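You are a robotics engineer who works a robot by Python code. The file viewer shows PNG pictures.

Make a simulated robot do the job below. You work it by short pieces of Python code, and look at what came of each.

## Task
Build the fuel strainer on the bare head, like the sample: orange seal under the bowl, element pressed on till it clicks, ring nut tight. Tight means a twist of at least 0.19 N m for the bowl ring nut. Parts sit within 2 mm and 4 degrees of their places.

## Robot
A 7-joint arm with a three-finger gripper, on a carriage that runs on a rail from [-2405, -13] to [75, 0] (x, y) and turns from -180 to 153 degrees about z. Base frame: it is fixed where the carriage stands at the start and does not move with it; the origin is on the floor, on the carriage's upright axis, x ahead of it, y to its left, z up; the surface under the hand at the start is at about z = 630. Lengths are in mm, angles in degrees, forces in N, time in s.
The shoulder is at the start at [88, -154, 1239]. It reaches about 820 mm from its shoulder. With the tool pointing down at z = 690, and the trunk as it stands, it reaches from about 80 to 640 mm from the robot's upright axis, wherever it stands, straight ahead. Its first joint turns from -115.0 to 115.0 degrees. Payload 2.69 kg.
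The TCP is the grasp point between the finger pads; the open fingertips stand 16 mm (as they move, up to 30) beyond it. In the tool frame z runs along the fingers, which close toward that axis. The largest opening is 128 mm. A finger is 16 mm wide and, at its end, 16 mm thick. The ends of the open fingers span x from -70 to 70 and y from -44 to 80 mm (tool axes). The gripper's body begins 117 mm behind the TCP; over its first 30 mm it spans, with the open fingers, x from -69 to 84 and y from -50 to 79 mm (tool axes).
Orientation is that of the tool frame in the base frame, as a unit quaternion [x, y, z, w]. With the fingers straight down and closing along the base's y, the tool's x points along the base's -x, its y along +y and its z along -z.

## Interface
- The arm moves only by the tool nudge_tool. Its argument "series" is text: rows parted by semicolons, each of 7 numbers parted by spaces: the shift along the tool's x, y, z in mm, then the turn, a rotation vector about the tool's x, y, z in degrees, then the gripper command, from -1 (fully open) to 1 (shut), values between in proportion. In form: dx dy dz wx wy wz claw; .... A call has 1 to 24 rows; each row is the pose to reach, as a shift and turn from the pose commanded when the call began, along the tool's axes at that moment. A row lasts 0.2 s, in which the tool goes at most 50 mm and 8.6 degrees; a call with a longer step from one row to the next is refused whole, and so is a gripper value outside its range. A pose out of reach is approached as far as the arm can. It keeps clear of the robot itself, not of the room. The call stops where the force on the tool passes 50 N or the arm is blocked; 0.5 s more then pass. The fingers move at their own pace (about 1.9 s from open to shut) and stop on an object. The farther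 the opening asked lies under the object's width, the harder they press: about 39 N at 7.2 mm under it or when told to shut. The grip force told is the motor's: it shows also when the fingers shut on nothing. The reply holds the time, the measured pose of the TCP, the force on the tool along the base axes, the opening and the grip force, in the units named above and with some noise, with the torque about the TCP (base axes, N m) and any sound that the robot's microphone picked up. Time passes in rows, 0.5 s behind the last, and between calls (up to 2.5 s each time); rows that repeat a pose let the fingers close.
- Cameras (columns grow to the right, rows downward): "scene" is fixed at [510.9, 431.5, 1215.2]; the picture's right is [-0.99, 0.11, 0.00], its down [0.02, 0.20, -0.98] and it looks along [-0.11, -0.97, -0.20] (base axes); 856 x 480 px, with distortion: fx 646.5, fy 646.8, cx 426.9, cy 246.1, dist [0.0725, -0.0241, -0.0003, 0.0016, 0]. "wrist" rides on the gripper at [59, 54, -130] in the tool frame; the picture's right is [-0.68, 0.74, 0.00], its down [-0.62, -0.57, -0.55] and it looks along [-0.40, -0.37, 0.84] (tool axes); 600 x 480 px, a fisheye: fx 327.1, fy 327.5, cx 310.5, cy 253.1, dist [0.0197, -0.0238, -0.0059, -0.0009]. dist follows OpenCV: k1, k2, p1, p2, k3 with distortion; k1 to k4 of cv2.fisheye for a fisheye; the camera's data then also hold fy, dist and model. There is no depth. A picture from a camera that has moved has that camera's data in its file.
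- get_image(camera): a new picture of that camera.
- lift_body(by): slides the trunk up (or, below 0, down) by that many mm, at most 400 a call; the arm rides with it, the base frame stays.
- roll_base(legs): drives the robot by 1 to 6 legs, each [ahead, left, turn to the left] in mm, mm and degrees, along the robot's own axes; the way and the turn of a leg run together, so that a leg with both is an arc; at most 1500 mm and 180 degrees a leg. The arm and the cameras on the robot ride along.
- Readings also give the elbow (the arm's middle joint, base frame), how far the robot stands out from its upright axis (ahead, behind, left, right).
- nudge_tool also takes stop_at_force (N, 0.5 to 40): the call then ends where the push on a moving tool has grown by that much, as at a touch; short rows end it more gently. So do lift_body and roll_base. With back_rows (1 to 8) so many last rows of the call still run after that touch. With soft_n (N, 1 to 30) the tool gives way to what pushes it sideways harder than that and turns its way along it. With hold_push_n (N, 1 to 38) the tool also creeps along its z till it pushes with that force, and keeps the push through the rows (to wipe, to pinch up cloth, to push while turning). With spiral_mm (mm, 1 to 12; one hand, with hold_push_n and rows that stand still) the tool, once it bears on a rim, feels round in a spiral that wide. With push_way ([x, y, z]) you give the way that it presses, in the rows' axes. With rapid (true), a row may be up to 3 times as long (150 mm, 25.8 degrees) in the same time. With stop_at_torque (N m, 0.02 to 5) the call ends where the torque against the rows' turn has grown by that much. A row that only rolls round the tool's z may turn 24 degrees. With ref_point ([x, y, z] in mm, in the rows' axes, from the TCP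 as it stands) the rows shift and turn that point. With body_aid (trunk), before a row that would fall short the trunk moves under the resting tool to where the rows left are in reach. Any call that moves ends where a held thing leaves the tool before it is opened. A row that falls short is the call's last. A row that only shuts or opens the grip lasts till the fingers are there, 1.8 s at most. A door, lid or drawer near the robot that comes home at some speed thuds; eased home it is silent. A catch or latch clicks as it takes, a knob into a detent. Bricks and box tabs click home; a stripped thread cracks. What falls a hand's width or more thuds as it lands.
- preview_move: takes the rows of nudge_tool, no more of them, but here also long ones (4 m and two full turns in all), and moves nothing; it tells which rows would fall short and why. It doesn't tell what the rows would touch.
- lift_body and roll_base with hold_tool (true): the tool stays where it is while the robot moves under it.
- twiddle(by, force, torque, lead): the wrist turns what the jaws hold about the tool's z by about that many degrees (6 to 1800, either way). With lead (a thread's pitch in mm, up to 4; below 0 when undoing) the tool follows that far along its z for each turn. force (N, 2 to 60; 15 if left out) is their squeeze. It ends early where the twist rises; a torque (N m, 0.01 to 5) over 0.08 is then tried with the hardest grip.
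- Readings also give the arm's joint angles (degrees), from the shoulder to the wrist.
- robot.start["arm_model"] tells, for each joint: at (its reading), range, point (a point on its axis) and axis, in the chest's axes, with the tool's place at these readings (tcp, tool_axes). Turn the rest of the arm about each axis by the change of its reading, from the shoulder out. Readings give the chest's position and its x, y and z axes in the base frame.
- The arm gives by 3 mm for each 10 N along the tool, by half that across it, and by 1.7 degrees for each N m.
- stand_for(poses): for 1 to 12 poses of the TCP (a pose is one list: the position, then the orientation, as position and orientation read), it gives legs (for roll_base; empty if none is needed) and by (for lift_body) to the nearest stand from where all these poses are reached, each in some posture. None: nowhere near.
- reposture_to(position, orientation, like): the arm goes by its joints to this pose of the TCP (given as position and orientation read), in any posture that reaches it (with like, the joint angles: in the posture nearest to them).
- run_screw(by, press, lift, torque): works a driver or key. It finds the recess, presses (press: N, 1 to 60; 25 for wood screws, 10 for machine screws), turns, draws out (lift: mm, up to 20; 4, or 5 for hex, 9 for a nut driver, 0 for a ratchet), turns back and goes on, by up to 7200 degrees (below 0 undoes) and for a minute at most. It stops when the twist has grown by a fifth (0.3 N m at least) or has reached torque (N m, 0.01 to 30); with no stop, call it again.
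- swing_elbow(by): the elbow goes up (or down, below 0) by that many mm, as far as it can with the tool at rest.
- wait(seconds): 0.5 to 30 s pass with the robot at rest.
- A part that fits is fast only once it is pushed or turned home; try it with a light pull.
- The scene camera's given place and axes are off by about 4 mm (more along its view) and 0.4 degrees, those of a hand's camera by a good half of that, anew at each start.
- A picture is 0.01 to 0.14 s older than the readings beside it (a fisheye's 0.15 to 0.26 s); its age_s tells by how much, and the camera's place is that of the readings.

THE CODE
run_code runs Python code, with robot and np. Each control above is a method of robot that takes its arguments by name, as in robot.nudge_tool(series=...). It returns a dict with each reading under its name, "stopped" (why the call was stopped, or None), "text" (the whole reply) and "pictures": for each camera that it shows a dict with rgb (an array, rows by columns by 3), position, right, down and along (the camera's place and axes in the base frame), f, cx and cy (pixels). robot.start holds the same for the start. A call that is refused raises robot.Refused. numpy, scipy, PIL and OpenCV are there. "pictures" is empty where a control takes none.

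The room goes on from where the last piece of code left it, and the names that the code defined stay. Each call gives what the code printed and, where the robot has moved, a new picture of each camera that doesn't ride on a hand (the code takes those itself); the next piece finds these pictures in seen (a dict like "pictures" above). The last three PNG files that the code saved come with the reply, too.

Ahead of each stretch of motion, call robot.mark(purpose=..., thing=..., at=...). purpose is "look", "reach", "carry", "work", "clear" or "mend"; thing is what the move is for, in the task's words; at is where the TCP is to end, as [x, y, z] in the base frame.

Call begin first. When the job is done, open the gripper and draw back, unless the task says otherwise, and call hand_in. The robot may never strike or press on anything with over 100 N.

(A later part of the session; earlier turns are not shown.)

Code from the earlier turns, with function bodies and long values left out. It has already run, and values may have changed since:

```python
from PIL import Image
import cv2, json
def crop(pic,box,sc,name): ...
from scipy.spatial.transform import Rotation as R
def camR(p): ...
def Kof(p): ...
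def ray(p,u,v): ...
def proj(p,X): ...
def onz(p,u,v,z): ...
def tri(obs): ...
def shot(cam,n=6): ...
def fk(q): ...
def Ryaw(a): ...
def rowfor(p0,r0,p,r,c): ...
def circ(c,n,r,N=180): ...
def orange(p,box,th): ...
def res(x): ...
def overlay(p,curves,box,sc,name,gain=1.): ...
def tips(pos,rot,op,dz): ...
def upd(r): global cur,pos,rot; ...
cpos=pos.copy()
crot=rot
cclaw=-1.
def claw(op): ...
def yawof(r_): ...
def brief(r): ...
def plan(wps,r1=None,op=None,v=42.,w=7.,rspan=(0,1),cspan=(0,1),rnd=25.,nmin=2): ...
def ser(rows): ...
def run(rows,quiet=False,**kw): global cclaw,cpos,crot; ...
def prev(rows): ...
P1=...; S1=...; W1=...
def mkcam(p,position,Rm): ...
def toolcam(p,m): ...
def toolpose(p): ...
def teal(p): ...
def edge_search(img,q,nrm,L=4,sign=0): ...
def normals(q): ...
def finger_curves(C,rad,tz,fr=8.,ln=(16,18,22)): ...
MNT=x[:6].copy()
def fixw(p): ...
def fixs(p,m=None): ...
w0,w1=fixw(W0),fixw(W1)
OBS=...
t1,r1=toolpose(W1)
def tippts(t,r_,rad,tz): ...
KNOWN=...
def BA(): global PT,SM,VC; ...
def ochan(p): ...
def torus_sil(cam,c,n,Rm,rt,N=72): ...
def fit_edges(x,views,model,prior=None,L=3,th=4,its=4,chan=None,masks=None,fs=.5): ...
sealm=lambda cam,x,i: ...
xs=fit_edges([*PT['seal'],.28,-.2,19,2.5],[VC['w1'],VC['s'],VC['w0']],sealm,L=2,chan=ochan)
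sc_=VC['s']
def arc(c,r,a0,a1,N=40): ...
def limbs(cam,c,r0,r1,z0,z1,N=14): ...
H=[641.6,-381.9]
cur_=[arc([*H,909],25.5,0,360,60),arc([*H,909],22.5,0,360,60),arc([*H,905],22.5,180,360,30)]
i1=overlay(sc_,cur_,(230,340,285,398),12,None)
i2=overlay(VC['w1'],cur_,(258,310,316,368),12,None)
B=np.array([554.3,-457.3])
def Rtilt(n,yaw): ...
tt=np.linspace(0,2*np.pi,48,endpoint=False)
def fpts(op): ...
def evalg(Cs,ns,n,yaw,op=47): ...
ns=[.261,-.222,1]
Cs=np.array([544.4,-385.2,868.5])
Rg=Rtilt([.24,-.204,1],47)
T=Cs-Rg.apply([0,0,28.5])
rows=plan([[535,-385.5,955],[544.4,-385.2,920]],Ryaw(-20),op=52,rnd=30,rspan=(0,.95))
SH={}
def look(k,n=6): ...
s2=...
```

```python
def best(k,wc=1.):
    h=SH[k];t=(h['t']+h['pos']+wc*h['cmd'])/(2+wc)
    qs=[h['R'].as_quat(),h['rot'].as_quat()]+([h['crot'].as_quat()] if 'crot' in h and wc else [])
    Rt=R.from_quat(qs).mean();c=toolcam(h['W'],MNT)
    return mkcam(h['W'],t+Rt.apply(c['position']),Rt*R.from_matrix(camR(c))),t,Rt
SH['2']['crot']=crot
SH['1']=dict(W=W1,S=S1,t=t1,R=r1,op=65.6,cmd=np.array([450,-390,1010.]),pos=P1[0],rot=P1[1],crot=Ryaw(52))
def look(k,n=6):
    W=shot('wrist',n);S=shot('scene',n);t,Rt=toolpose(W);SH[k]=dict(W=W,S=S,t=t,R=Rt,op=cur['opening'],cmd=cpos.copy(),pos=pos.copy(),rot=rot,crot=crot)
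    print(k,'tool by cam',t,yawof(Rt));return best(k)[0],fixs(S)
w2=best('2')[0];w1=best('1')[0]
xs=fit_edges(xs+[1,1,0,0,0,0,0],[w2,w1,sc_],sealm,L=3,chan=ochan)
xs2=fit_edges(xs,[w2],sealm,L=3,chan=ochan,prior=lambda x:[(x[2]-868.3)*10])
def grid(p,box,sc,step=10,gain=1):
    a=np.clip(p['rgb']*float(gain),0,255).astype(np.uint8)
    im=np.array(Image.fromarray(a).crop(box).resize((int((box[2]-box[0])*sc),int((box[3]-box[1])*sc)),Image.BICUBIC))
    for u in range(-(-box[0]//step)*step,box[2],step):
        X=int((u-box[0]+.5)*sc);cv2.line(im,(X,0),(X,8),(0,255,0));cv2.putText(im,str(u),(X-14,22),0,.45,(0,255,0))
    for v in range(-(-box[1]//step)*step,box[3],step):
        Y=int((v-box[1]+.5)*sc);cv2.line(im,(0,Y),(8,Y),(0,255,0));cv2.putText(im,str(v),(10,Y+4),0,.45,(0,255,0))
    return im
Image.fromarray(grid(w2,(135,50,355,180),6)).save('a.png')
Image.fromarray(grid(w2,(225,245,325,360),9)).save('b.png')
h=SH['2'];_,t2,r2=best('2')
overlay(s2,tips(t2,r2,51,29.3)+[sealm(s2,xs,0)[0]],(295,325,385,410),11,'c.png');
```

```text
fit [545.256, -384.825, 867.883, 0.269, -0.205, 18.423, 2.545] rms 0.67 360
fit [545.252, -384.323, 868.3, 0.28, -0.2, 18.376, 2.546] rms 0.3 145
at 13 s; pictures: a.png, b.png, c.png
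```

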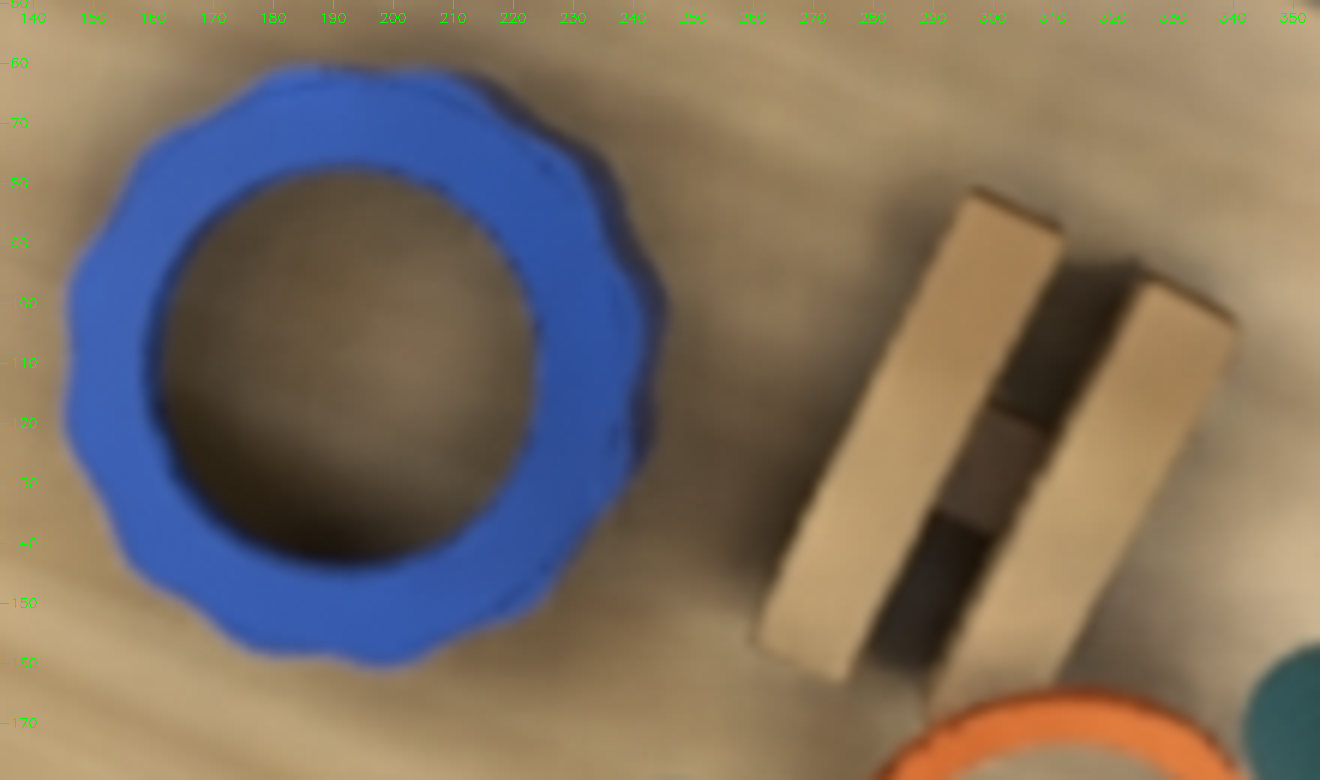

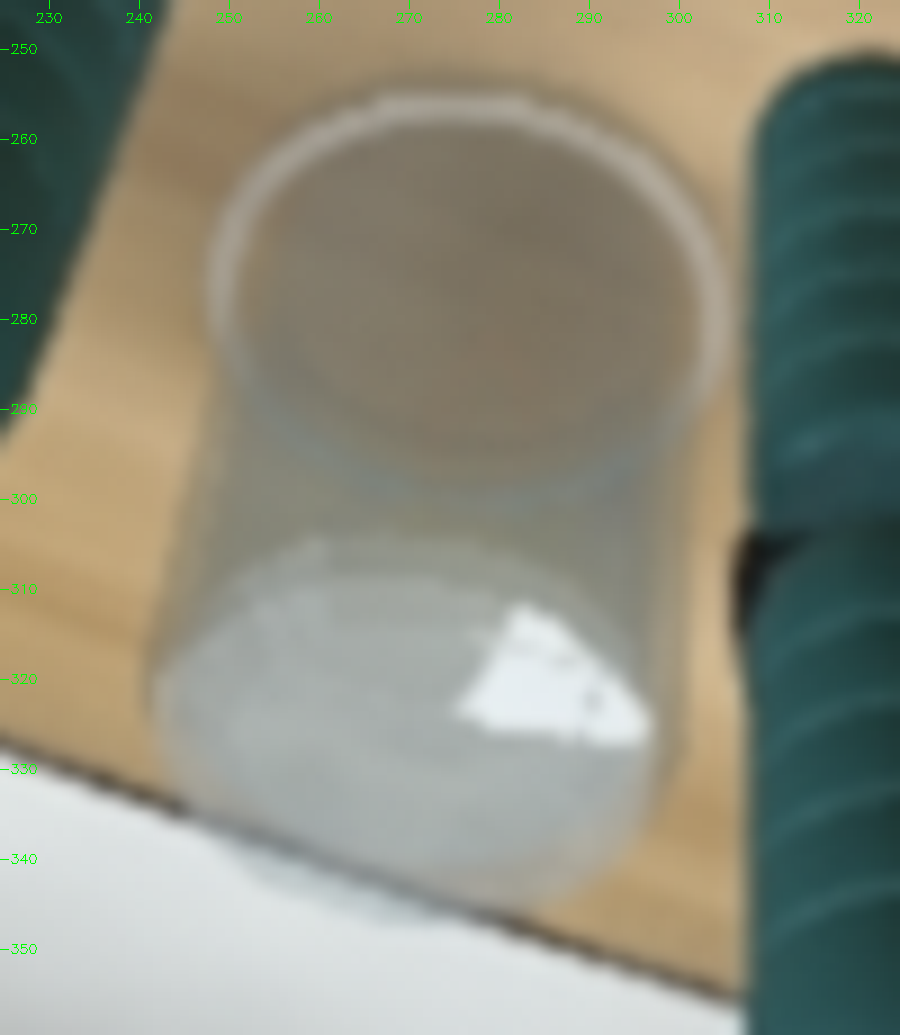

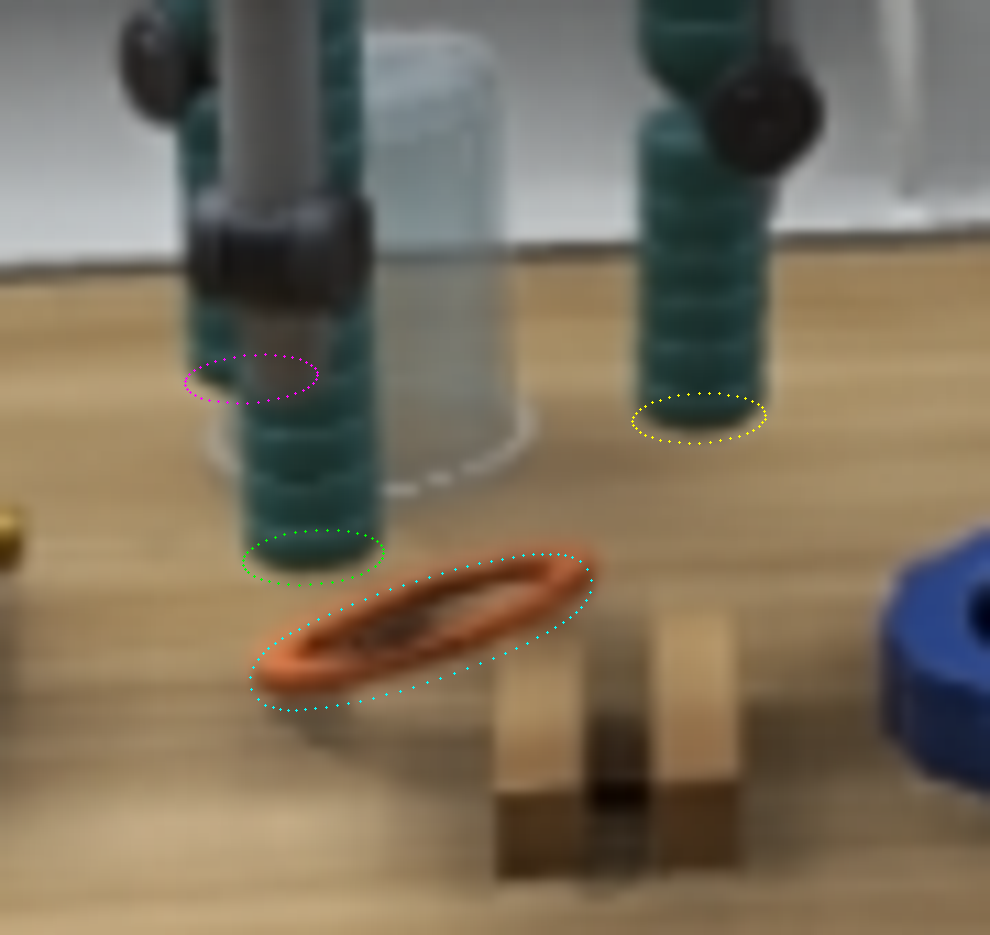

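```python
VW={'w0':w0,'w1':w1,'w2':w2}
for n,uv in dict(blk1=(296.5,82),blk2=(311.7,89),blk3=(325.8,96.2),blk4=(341.2,104),nut=(191.5,110.8),bcorner=(81,266)).items(): OBS[n]['w2']=uv
OBS['blk5']={'w1':(313.1,217.2),'w2':(260.3,157)};OBS['blk6']={'w1':(310.4,226.6),'w2':(275.3,163.3)}
OBS['seal']['w2']=tuple(proj(w2,xs2[:3])[0])
cm=lambda cam,x,i:[arc(x[:3],x[3],0,360,60)]
for k,cam in(('w1',w1),('w2',w2)):
    c0=onz(cam,*((235.7,62.2) if k=='w1' else (42,203)),897)
    xe=fit_edges([*c0,12.5],[cam],cm,prior=lambda x:[(x[2]-897)*10],chan=lambda p:p['rgb'][...,2].astype(float));OBS['elem'][k]=tuple(proj(cam,xe[:3])[0])
del OBS['bowl']
_,t1,r1=best('1')
KNOWN=list(zip(tippts(t1,r1,40.9,28.3),[(431,300.3),(375.5,299.8),(406,287.3)]))+KNOWN[3:6]+list(zip(tippts(t2,r2,33.5,29.2),[(323,373.9),(317.7,357.7),(358.4,361.3)]))
BA()
```

```text
fit [379.591, -453.468, 897.0, 12.994] rms 0.17 61
fit [381.992, -452.064, 897.0, 13.24] rms 0.56 61
[[-1.    0.42  0.93  0.2   0.03  0.03]
 [ 0.11 -0.15  0.1  -0.05 -0.13 -0.11]
 [ 0.2   0.11 -0.16  0.02 -0.    0.09]
 [-0.32 -0.11  0.58 -0.07  0.08 -0.09]] 0.5004315801778068
tcorner [ 362.31 -299.05  858.08] [[-0.0, 0.0], [0.1, -0.0]]
bcorner [ 397.94 -528.35  861.64] [[0.1, 0.1], [0.1, -0.1], [-0.1, -0.3], [-0.0, 0.1]]
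blk1 [ 507.97 -329.2   870.16] [[0.1, 0.4], [-0.2, 0.3], [-0.3, -0.0]]
blk2 [ 517.1  -328.87  871.02] [[0.0, -0.2], [0.4, -0.1], [0.2, 0.1]]
blk3 [ 525.43 -329.    870.37] [[0.2, -0.0], [-0.1, 0.0], [-0.1, 0.1]]
blk4 [ 534.89 -328.77  870.7 ] [[0.1, -0.7], [0.3, -0.2], [0.4, 0.1]]
spigot [ 642.2  -381.59  914.66] [[0.1, -0.4], [-0.3, -0.3]]
elem [ 379.88 -453.36  896.57] [[-0.1, -0.0], [-0.3, 0.3], [-0.0, 0.2], [-0.2, -0.1]]
nut [ 461.5 -366.9  871.9] [[-0.3, 0.3], [-0.1, 0.7], [0.2, 0.3], [-0.3, -0.2]]
seal [ 544.78 -385.19  867.51] [[-0.1, 0.3], [0.1, 0.1], [-0.1, 0.1], [-0.1, -0.1]]
blk5 [ 508.48 -376.18  870.18] [[-0.3, 0.2], [-0.0, -0.2]]
blk6 [ 518.04 -376.22  869.95] [[0.7, -0.3], [0.1, 0.4]]
[[-0.4, -0.7], [0.2, -0.7], [0.2, -0.3], [-0.3, -0.1], [0.1, 0.2], [0.1, 0.0], [0.2, 0.1], [-0.0, 0.2], [-0.1, 0.2]]
at 13 s; pictures: none, as the robot has not moved
```

```python
def zrows(xy,zs,r_=None,c=None): return [(np.array([xy[0],xy[1],z],float),crot if r_ is None else r_,cclaw if c is None else c) for z in zs]
robot.mark(purpose='reach',thing='orange seal',at=[545,-385,889])
rows=zrows((545,-385),[916,911,906,901,897,894,892,891,890.2,889.4,888.6,887.8,887,886.2,885.4])
run(rows,stop_at_force=2.5)
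w3,s3=look('3')
crop(w3,(200,120,420,300),5,'a.png');crop(s3,(295,335,385,420),11,'b.png')
```

```text
stopped: stopped in row 12: the force on the tool changed by as much as was asked; the commanded pose now lies on the row's line, as far along as the tool got
time: 15.5
position: [544.6, -384.3, 890.5]
ft_force: [0.7, 0.3, -0.4]
ft_torque: [-0.01, 0.0, -0.02]
opening: 51.0
gripper_force: 0.1
joint angles: [12.1, -5.7, 60.6, 95.5, -6.8, 27.7, -25.8]
joints allow a turn about the tool's z of: [210.0, -150.0]
chest position: [72.3, -0.3, 1257.6]
stopped in row 12: the force on the tool changed by as much as was asked; the commanded pose now lies on the row's line, as far along as the tool got
yaw -19.81 tool z [-0.0013, 0.0043, -1.0] cmd [ 544.6 -384.3  890.5]
3 tool by cam [ 544.11 -385.22  890.88] [-19.7    0.13   0.09]
at 16 s; pictures: scene, a.png, b.png
```

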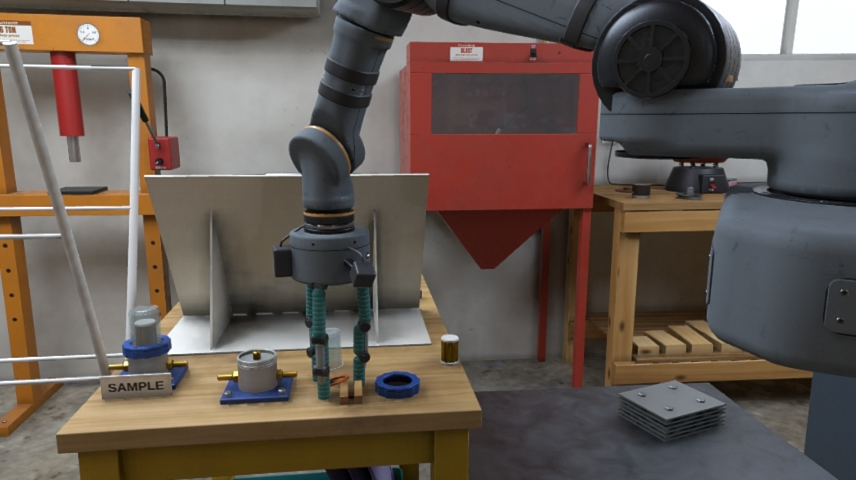

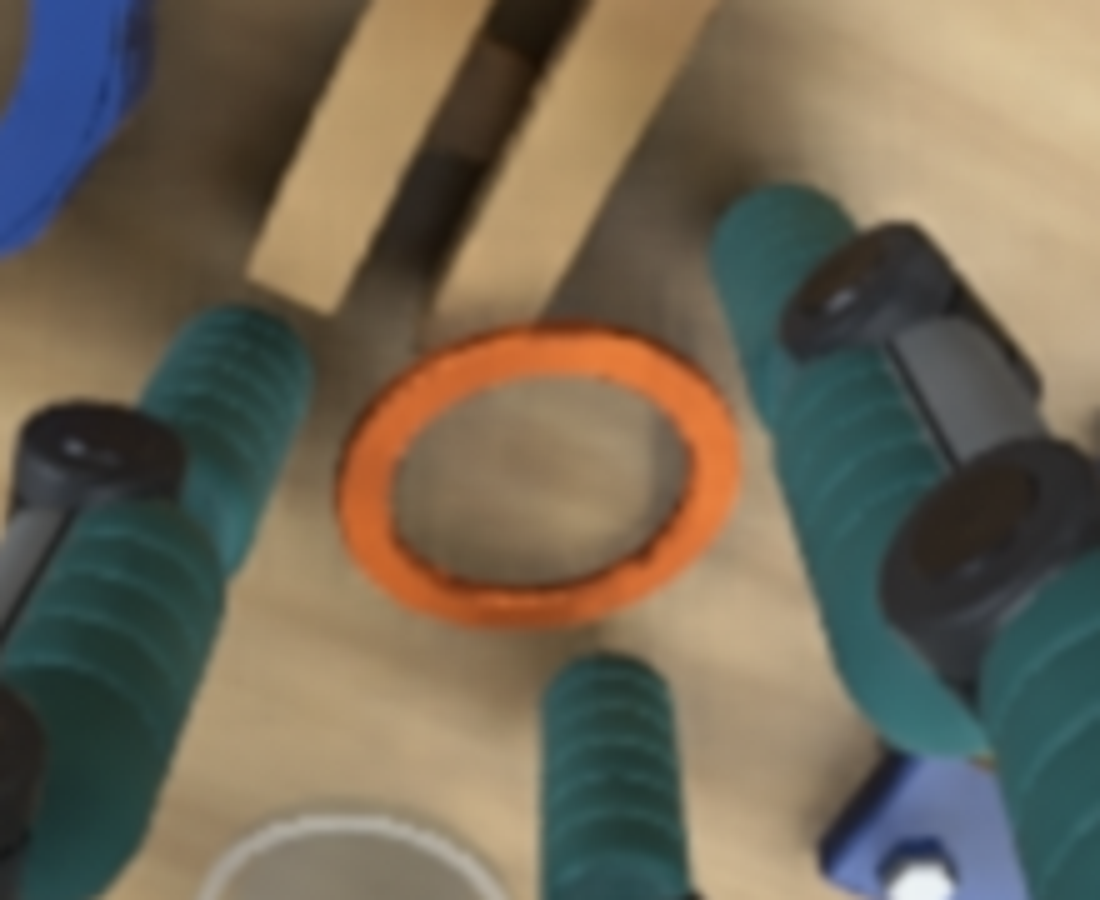

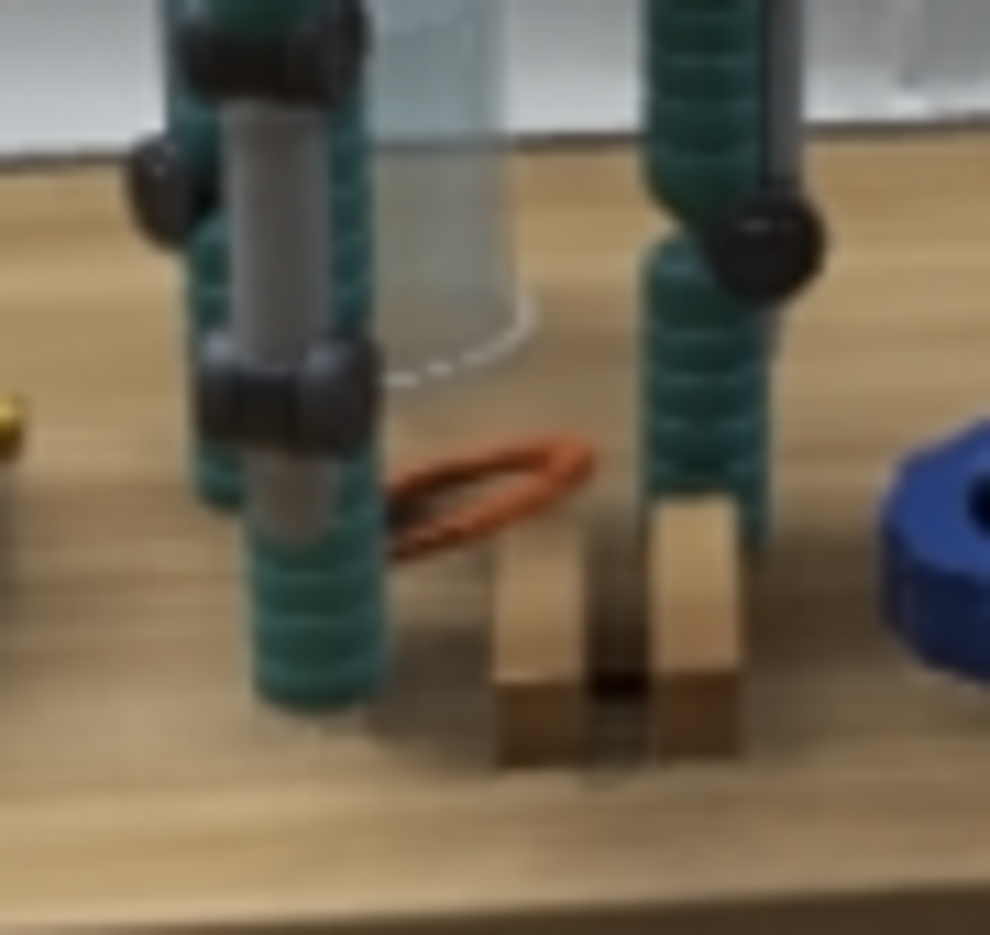

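```python
cpos=np.array([545,-385,890.4])
robot.mark(purpose='work',thing='orange seal',at=[565,-385,890])
rows=plan([[565.5,-385,890.4]],v=3.5)
run(rows,stop_at_force=6)
w4,s4=look('4')
crop(w4,(200,120,420,300),5,'a.png');crop(s4,(275,335,365,420),11,'b.png')
```

```text
stopped: stopped in row 8: the force on the tool changed by as much as was asked; the commanded pose now lies on the row's line, as far along as the tool got
time: 17.7
position: [565.2, -384.9, 890.9]
ft_force: [0.7, 0.3, 0.5]
ft_torque: [-0.03, 0.01, 0.0]
opening: 51.0
gripper_force: 0.0
joint angles: [11.1, -5.7, 62.4, 90.1, -7.9, 32.0, -25.8]
joints allow a turn about the tool's z of: [210.0, -150.0]
chest position: [72.4, -0.4, 1257.7]
stopped in row 8: the force on the tool changed by as much as was asked; the commanded pose now lies on the row's line, as far along as the tool got
yaw -19.81 tool z [-0.0013, 0.0043, -1.0] cmd [ 565.2 -384.9  890.9]
4 tool by cam [ 564.37 -386.31  891.83] [-19.84   0.05   0.03]
at 18 s; pictures: scene, a.png, b.png
```

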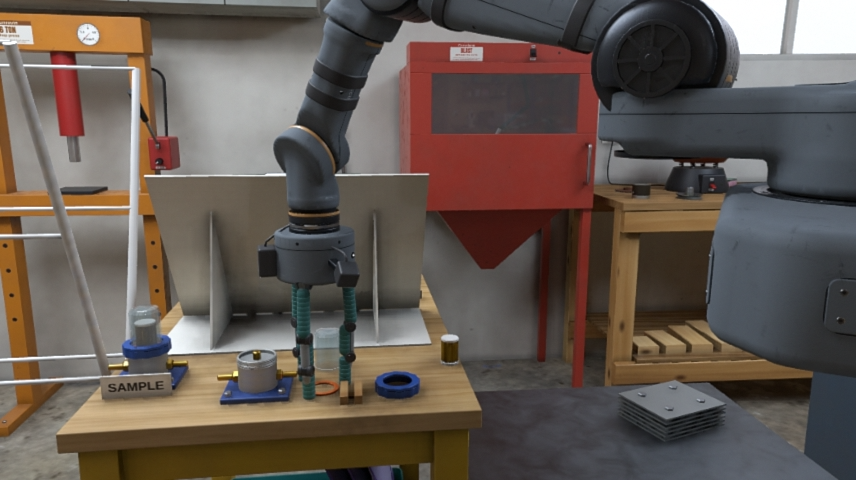

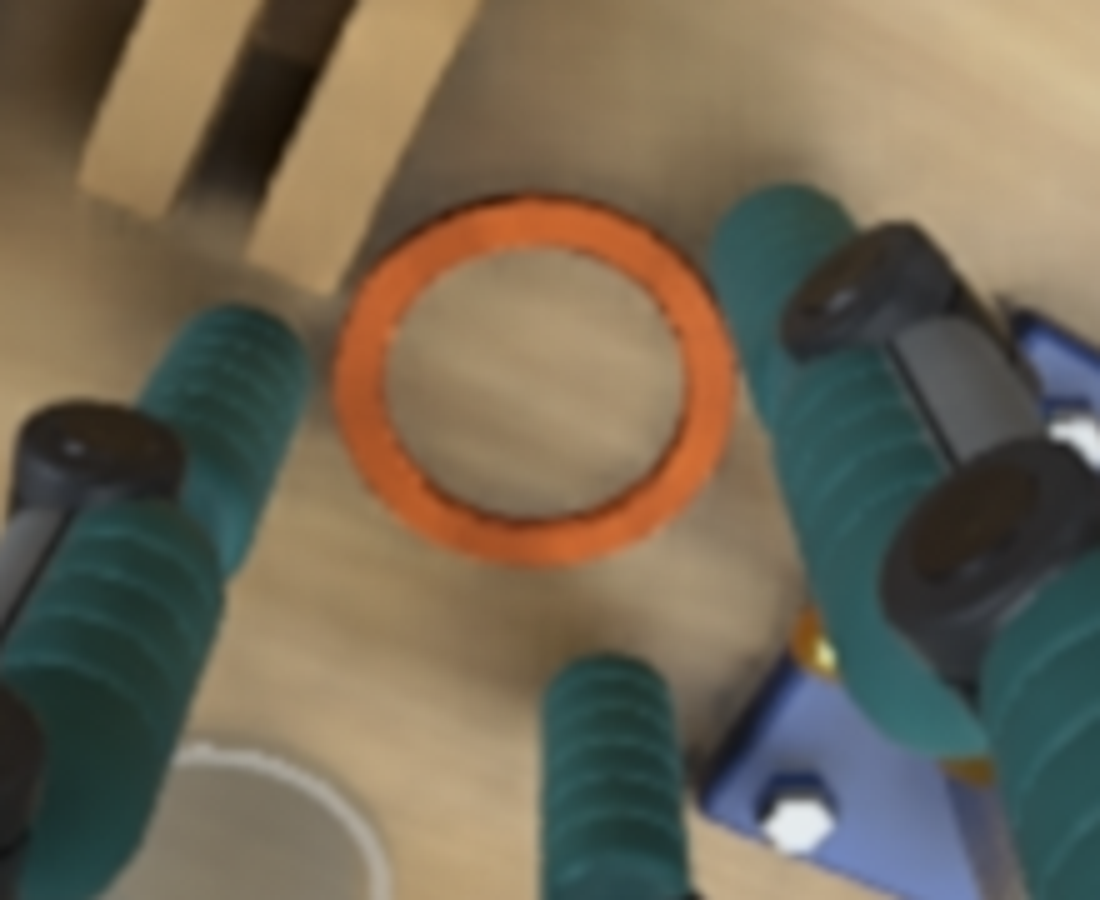

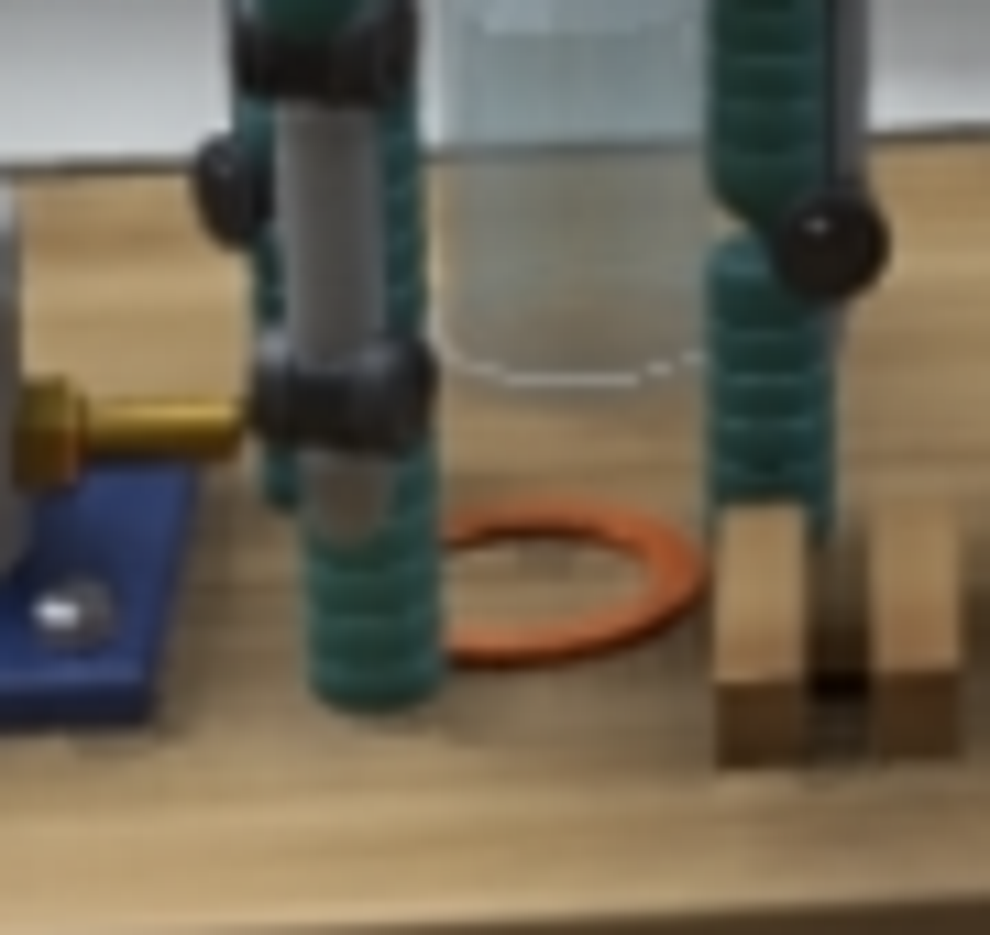

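```python
def washer(cam,x,i):
    # x: cx,cy,ztop(tool),ro,ri,thick,tiltx,tilty  (tool frame, z down)
    b=np.degrees(np.arctan2(cam['position'][1]-x[1],cam['position'][0]-x[0]));c=np.array(x[:3]);cb=c+[0,0,x[5]]
    cs=[arc(c,x[3],b+90,b+270,40),arc(cb,x[3],b-65,b+65,30),arc(c,x[4],b-70,b+70,30),arc(cb,x[4],b+100,b+260,30)]
    if len(x)>6:
        for a in cs: a[:,2]+=(a[:,0]-x[0])*x[6]+(a[:,1]-x[1])*x[7]
    return cs
def och2(p):
    a=p['rgb'].astype(float);return 200*(a[...,0]-a[...,1])/(a[...,0]+a[...,1]+20)
def notteal(p,d=3):
    a=p['rgb'].astype(float);m=(a[...,1]-a[...,0]>8)&(a[...,1]-a[...,2]>-14)
    return ~(cv2.dilate(m.astype(np.uint8),np.ones((2*d+1,2*d+1),np.uint8))>0)
tc=toolcam(SH['4']['W'],MNT);c0=onz(tc,306.5,196,28)
xw=fit_edges([c0[0],c0[1],28,21,16,2.5],[tc],washer,prior=lambda x:[(x[2]+x[5]-30.5)*5,(x[5]-2.5)*.5],chan=och2,masks=[notteal(tc)])
overlay(tc,washer(tc,xw,0),(240,140,380,260),7,'a.png');print(crot.apply([xw[0],xw[1],0]))
```

```text
fit [6.15, 4.445, 29.545, 21.467, 15.955, 0.955] rms 0.2 127
[-4.26  6.28  0.  ]
at 18 s; pictures: a.png
```

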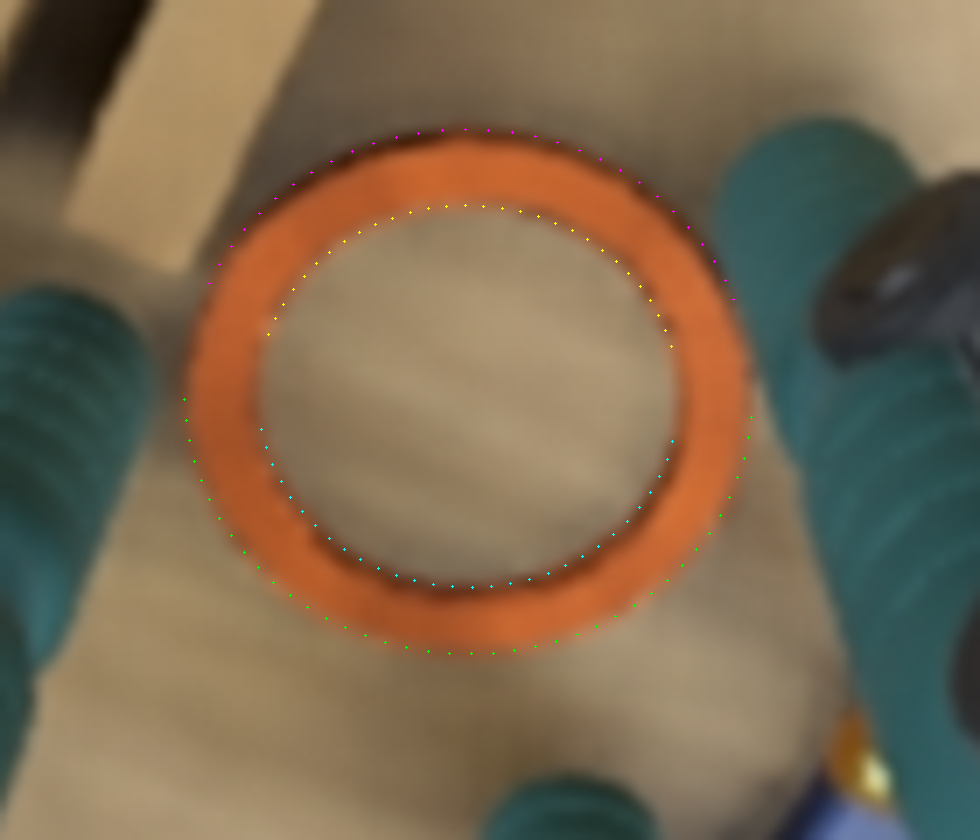

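```python
cpos=np.array([565.2,-385,890.9])
robot.mark(purpose='reach',thing='orange seal',at=[561.2,-379.3,890])
rows=plan([[561.2,-379.3,891.0]],Ryaw(-10),v=3,w=5)
rows+=zrows((561.2,-379.3),[890.4,889.9],Ryaw(-10))+zrows((561.2,-379.3),[889.9],Ryaw(-10),claw(38.5))
run(rows)
w5,s5=look('5')
crop(w5,(220,130,400,280),6,'a.png');crop(s5,(275,345,365,420),11,'b.png')
```

```text
stopped: None
time: 19.4
position: [560.3, -378.3, 890.0]
ft_force: [-0.3, 0.9, 3.1]
ft_torque: [0.0, -0.03, 0.02]
opening: 42.5
gripper_force: 13.8
joint angles: [12.0, -7.6, 61.6, 92.7, -7.6, 29.8, -33.9]
joints allow a turn about the tool's z of: [220.0, -140.0]
chest position: [72.2, -0.1, 1257.7]
yaw -9.98 tool z [-0.0002, -0.002, -1.0] cmd [ 561.2 -379.3  889.9]
5 tool by cam [ 561.14 -377.36  890.12] [-9.91  0.03  0.05]
at 19 s; pictures: scene, a.png, b.png
```

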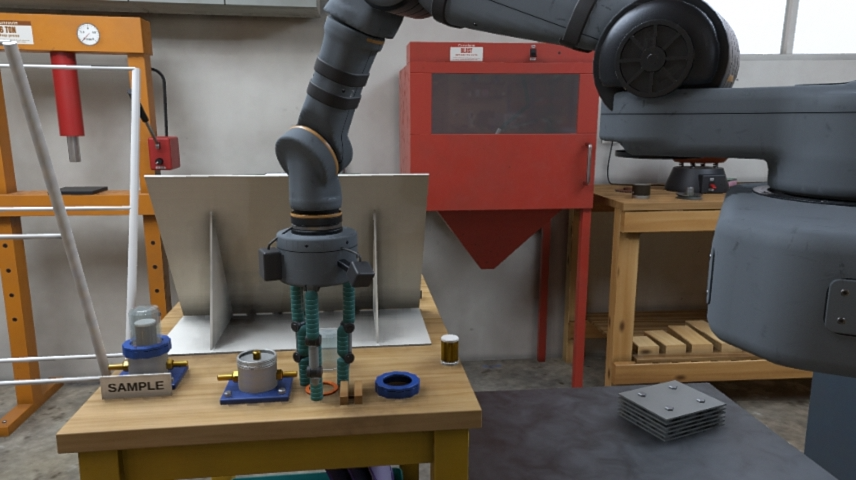

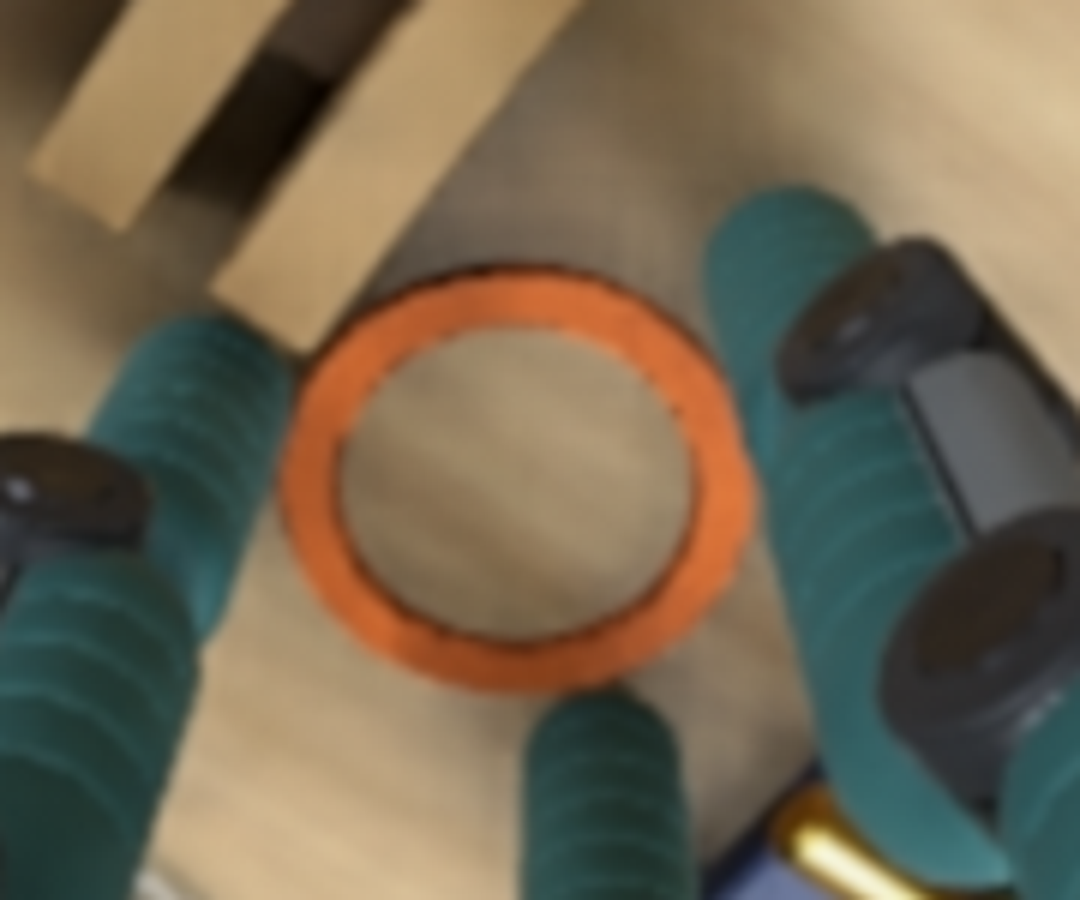

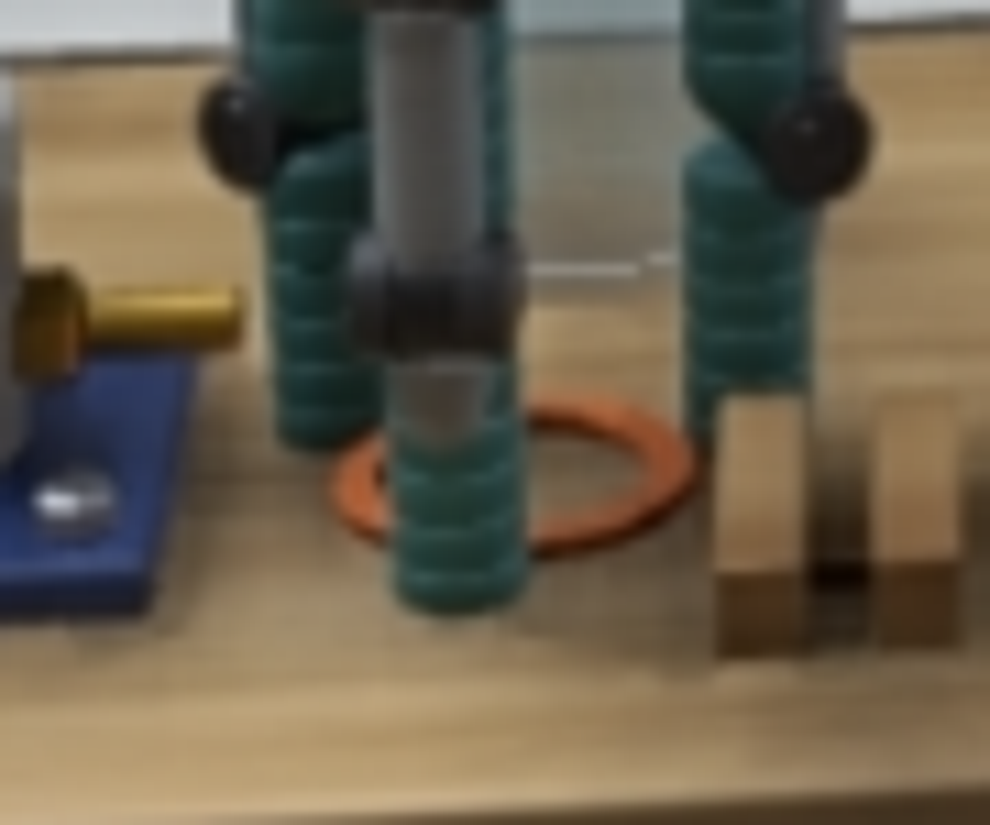

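```python
cpos=np.array([561.0,-378.5,889.7])
robot.mark(purpose='carry',thing='orange seal',at=[641.8,-381.7,940])
rows=plan([[561.5,-378.8,966],[641.8,-381.7,954]],v=22,rnd=28)
if prev(rows):
    run(rows)
    w6,s6=look('6')
    crop(w6,(220,110,400,280),6,'a.png');crop(s6,(210,315,305,400),11,'b.png')
```

```text
9 every row is in reach
stopped: None
time: 21.6
position: [641.2, -381.2, 953.2]
ft_force: [0.6, 0.3, 0.1]
ft_torque: [0.01, 0.0, -0.01]
opening: 42.0
gripper_force: 14.5
joint angles: [7.3, -6.9, 62.5, 68.8, -15.2, 56.8, -37.4]
joints allow a turn about the tool's z of: [220.0, -130.0]
chest position: [72.4, -0.3, 1257.7]
yaw -9.98 tool z [-0.0002, -0.002, -1.0] cmd [ 641.8 -381.7  954. ]
6 tool by cam [ 641.72 -381.72  953.83] [-10.03   0.08  -0.12]
at 22 s; pictures: scene, a.png, b.png
```

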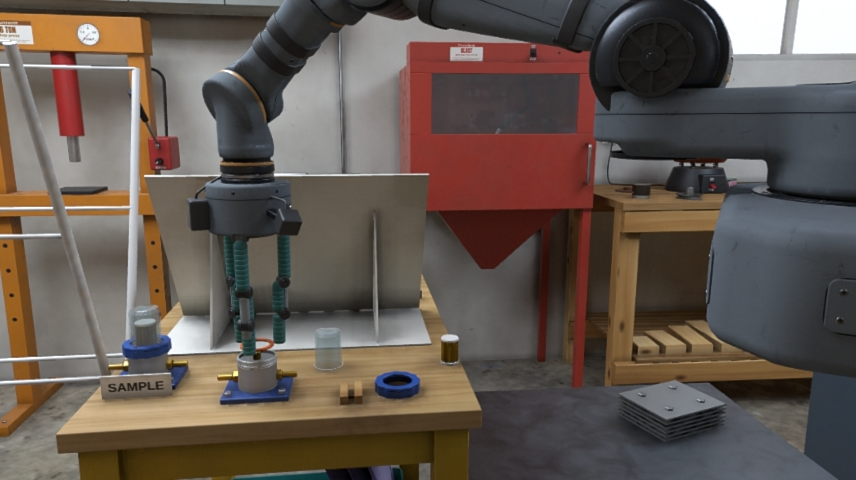

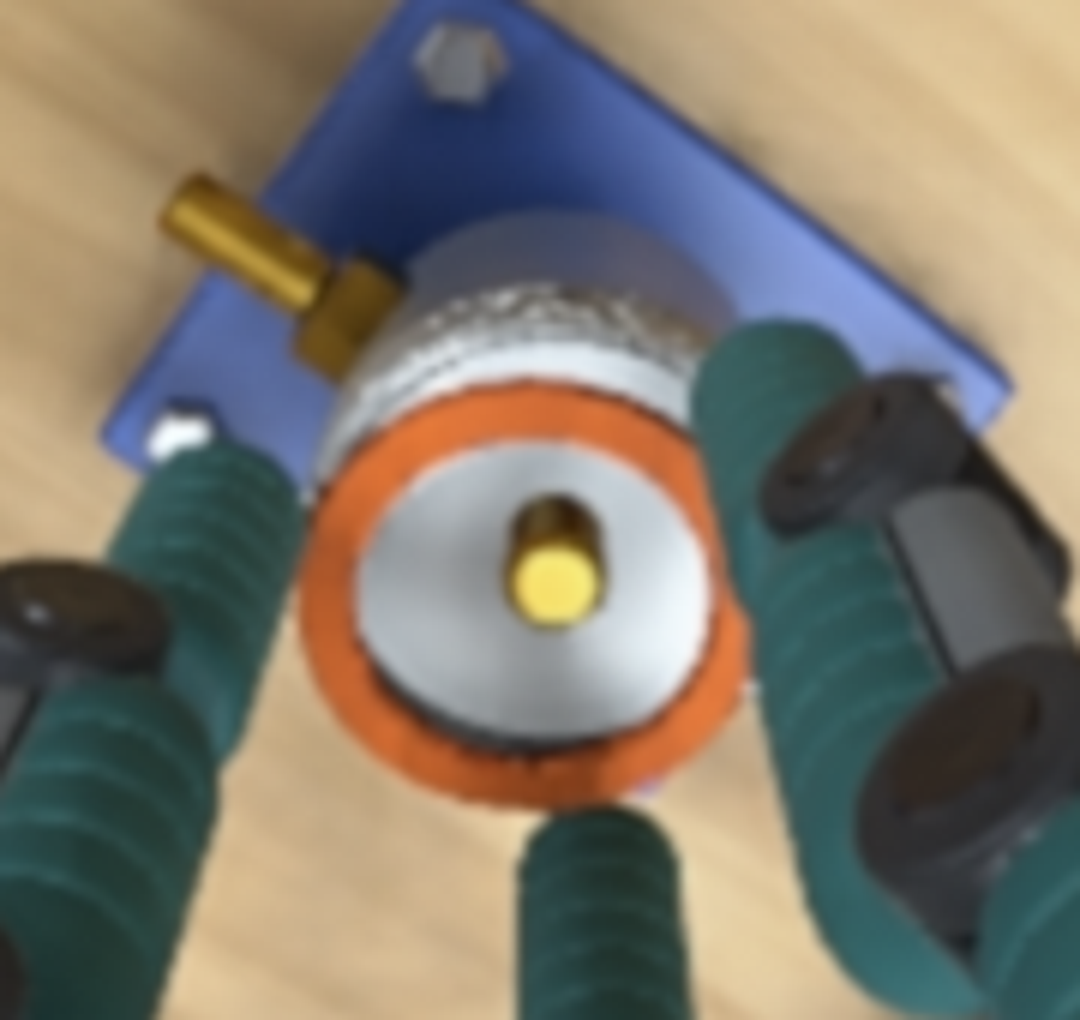

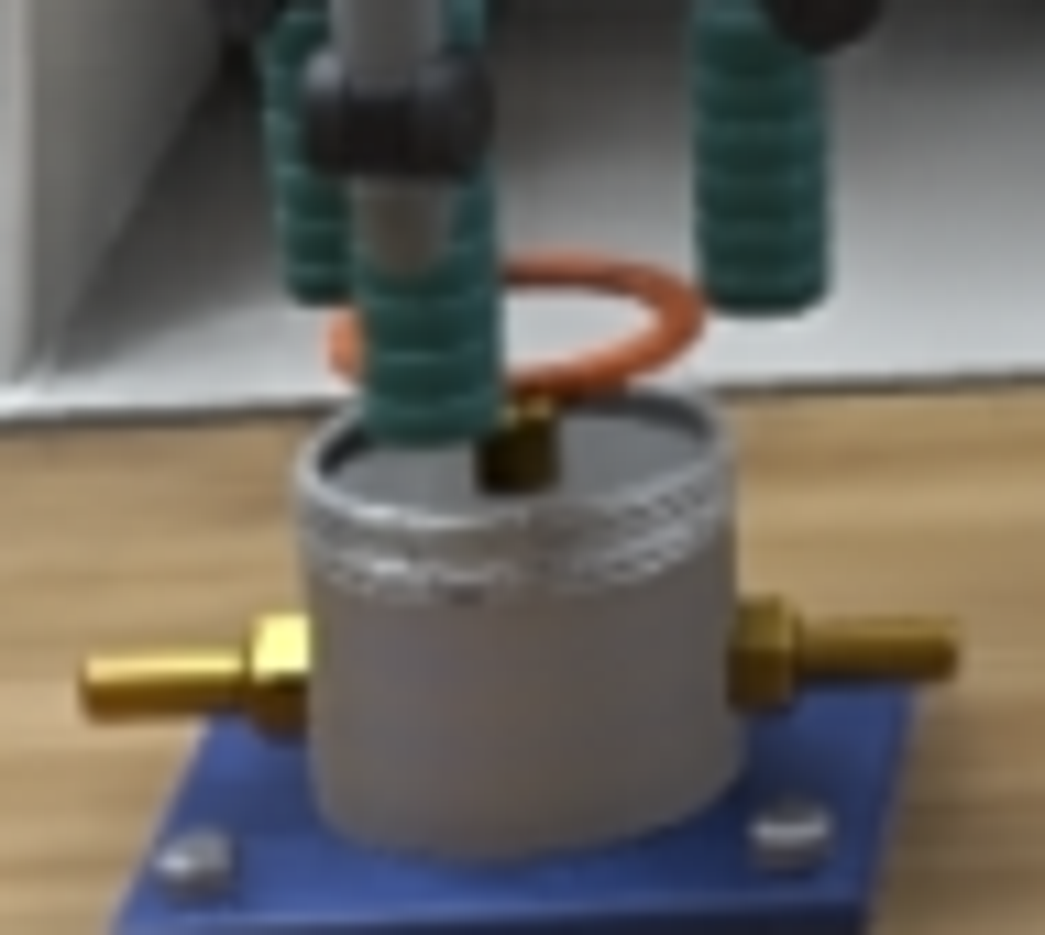

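```python
tc=toolcam(SH['6']['W'],MNT)
xw=fit_edges([0,0,28.5,21.2,15.8,1],[tc],washer,prior=lambda x:[(x[2]+x[5]/2-28.8)*5,(x[5]-1.5)*.5],chan=och2,masks=[notteal(tc)])
tc5=toolcam(SH['5']['W'],MNT)
fit_edges([0,0,28.5,21.2,15.8,1],[tc5],washer,prior=lambda x:[(x[2]+x[5]/2-28.8)*5,(x[5]-1.5)*.5],chan=och2,masks=[notteal(tc5)])
def ych(p):
    a=p['rgb'].astype(float);return a[...,2]
def spig(cam,x,i):
    b=np.degrees(np.arctan2(cam['position'][1]-x[1],cam['position'][0]-x[0]))
    return [arc(x[:3],x[3],b+100,b+260,20),arc([x[0],x[1],x[2]+x[4]],x[3],b-80,b+80,20)]+limbs(cam,x,x[3],x[3],x[2],x[2]+x[4],6)
c0=onz(tc,312,207.3,38);print(c0)
xg=fit_edges([*c0,4.5,10],[tc],spig,prior=lambda x:[(x[2]-38.3)*10],chan=ych,L=2)
rim=[arc([xg[0],xg[1],44],24.5,0,360,90),arc([xg[0],xg[1],44],22.3,0,360,90),arc([xg[0],xg[1],48],22.3,130,310,45)]
overlay(tc,washer(tc,xw,0)+spig(tc,xg,0),(255,140,365,260),8,'a.png');overlay(tc,rim+[arc([xg[0],xg[1],88],24.5,-40,130,45)],(255,140,365,260),8,'b.png')
print('spigot - seal, base',crot.apply([*(xg[:2]-xw[:2]),0]))
OBS['spigot']['w6']=tuple(proj(tc,xg[:3])[0]);VW['w6']=w6
_,t6,r6=best('6');KNOWN+=list(zip(tippts(t6,r6,29,29.3),[(248.7,352.7),(241.3,340.3),(279.0,341.2)]))
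BA()
```

```text
fit [0.311, 0.517, 27.793, 20.961, 16.006, 2.014] rms 0.31 83
fit [0.847, -1.061, 28.793, 21.465, 15.671, 0.013] rms 0.29 117
[-2.98  0.1  38.  ]
fit [-3.186, -0.039, 38.3, 4.765, 11.293] rms 0.24 53
spigot - seal, base [ 3.35 -1.16  0.  ]
[[-1.31  0.85  1.39  0.21 -0.03  0.05]
 [ 0.11 -0.17  0.11 -0.06 -0.15 -0.13]
 [ 0.21  0.03  0.02  0.01 -0.06  0.06]
 [-0.13 -0.2   0.71 -0.09  0.04 -0.09]
 [-0.67  0.15 -0.18  0.04  0.1  -0.02]] 0.548940377345928
tcorner [ 362.59 -299.13  858.1 ] [[-0.0, 0.0], [0.0, -0.0]]
bcorner [ 398.18 -528.59  861.7 ] [[0.1, 0.2], [0.1, -0.1], [-0.1, -0.3], [-0.0, 0.1]]
blk1 [ 508.28 -329.37  870.31] [[0.1, 0.4], [-0.2, 0.3], [-0.3, -0.0]]
blk2 [ 517.41 -329.04  871.18] [[0.1, -0.2], [0.4, -0.1], [0.2, 0.1]]
blk3 [ 525.74 -329.18  870.54] [[0.2, -0.0], [-0.1, 0.0], [-0.1, 0.1]]
blk4 [ 535.21 -328.95  870.84] [[0.1, -0.8], [0.3, -0.2], [0.4, 0.1]]
spigot [ 643.68 -382.03  914.65] [[-0.2, 0.0], [-1.1, -0.2], [-0.1, -0.2]]
elem [ 380.1  -453.53  896.63] [[-0.1, -0.0], [-0.4, 0.3], [-0.0, 0.2], [-0.2, -0.1]]
nut [ 461.8  -367.07  872.01] [[-0.3, 0.2], [-0.1, 0.7], [0.2, 0.4], [-0.3, -0.2]]
seal [ 545.1  -385.39  867.66] [[-0.0, 0.2], [0.1, 0.1], [-0.1, 0.1], [-0.0, -0.1]]
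blk5 [ 508.79 -376.36  870.36] [[-0.3, 0.2], [-0.0, -0.2]]
blk6 [ 518.34 -376.38  870.15] [[0.7, -0.3], [0.1, 0.4]]
[[-0.3, -0.5], [0.4, -0.5], [0.3, -0.2], [-0.4, -0.1], [0.0, 0.2], [0.0, -0.0], [0.5, 0.3], [0.2, 0.3], [0.1, 0.3], [0.1, -0.2], [-0.3, -0.2], [-0.1, -0.4]]
at 22 s; pictures: a.png, b.png
```

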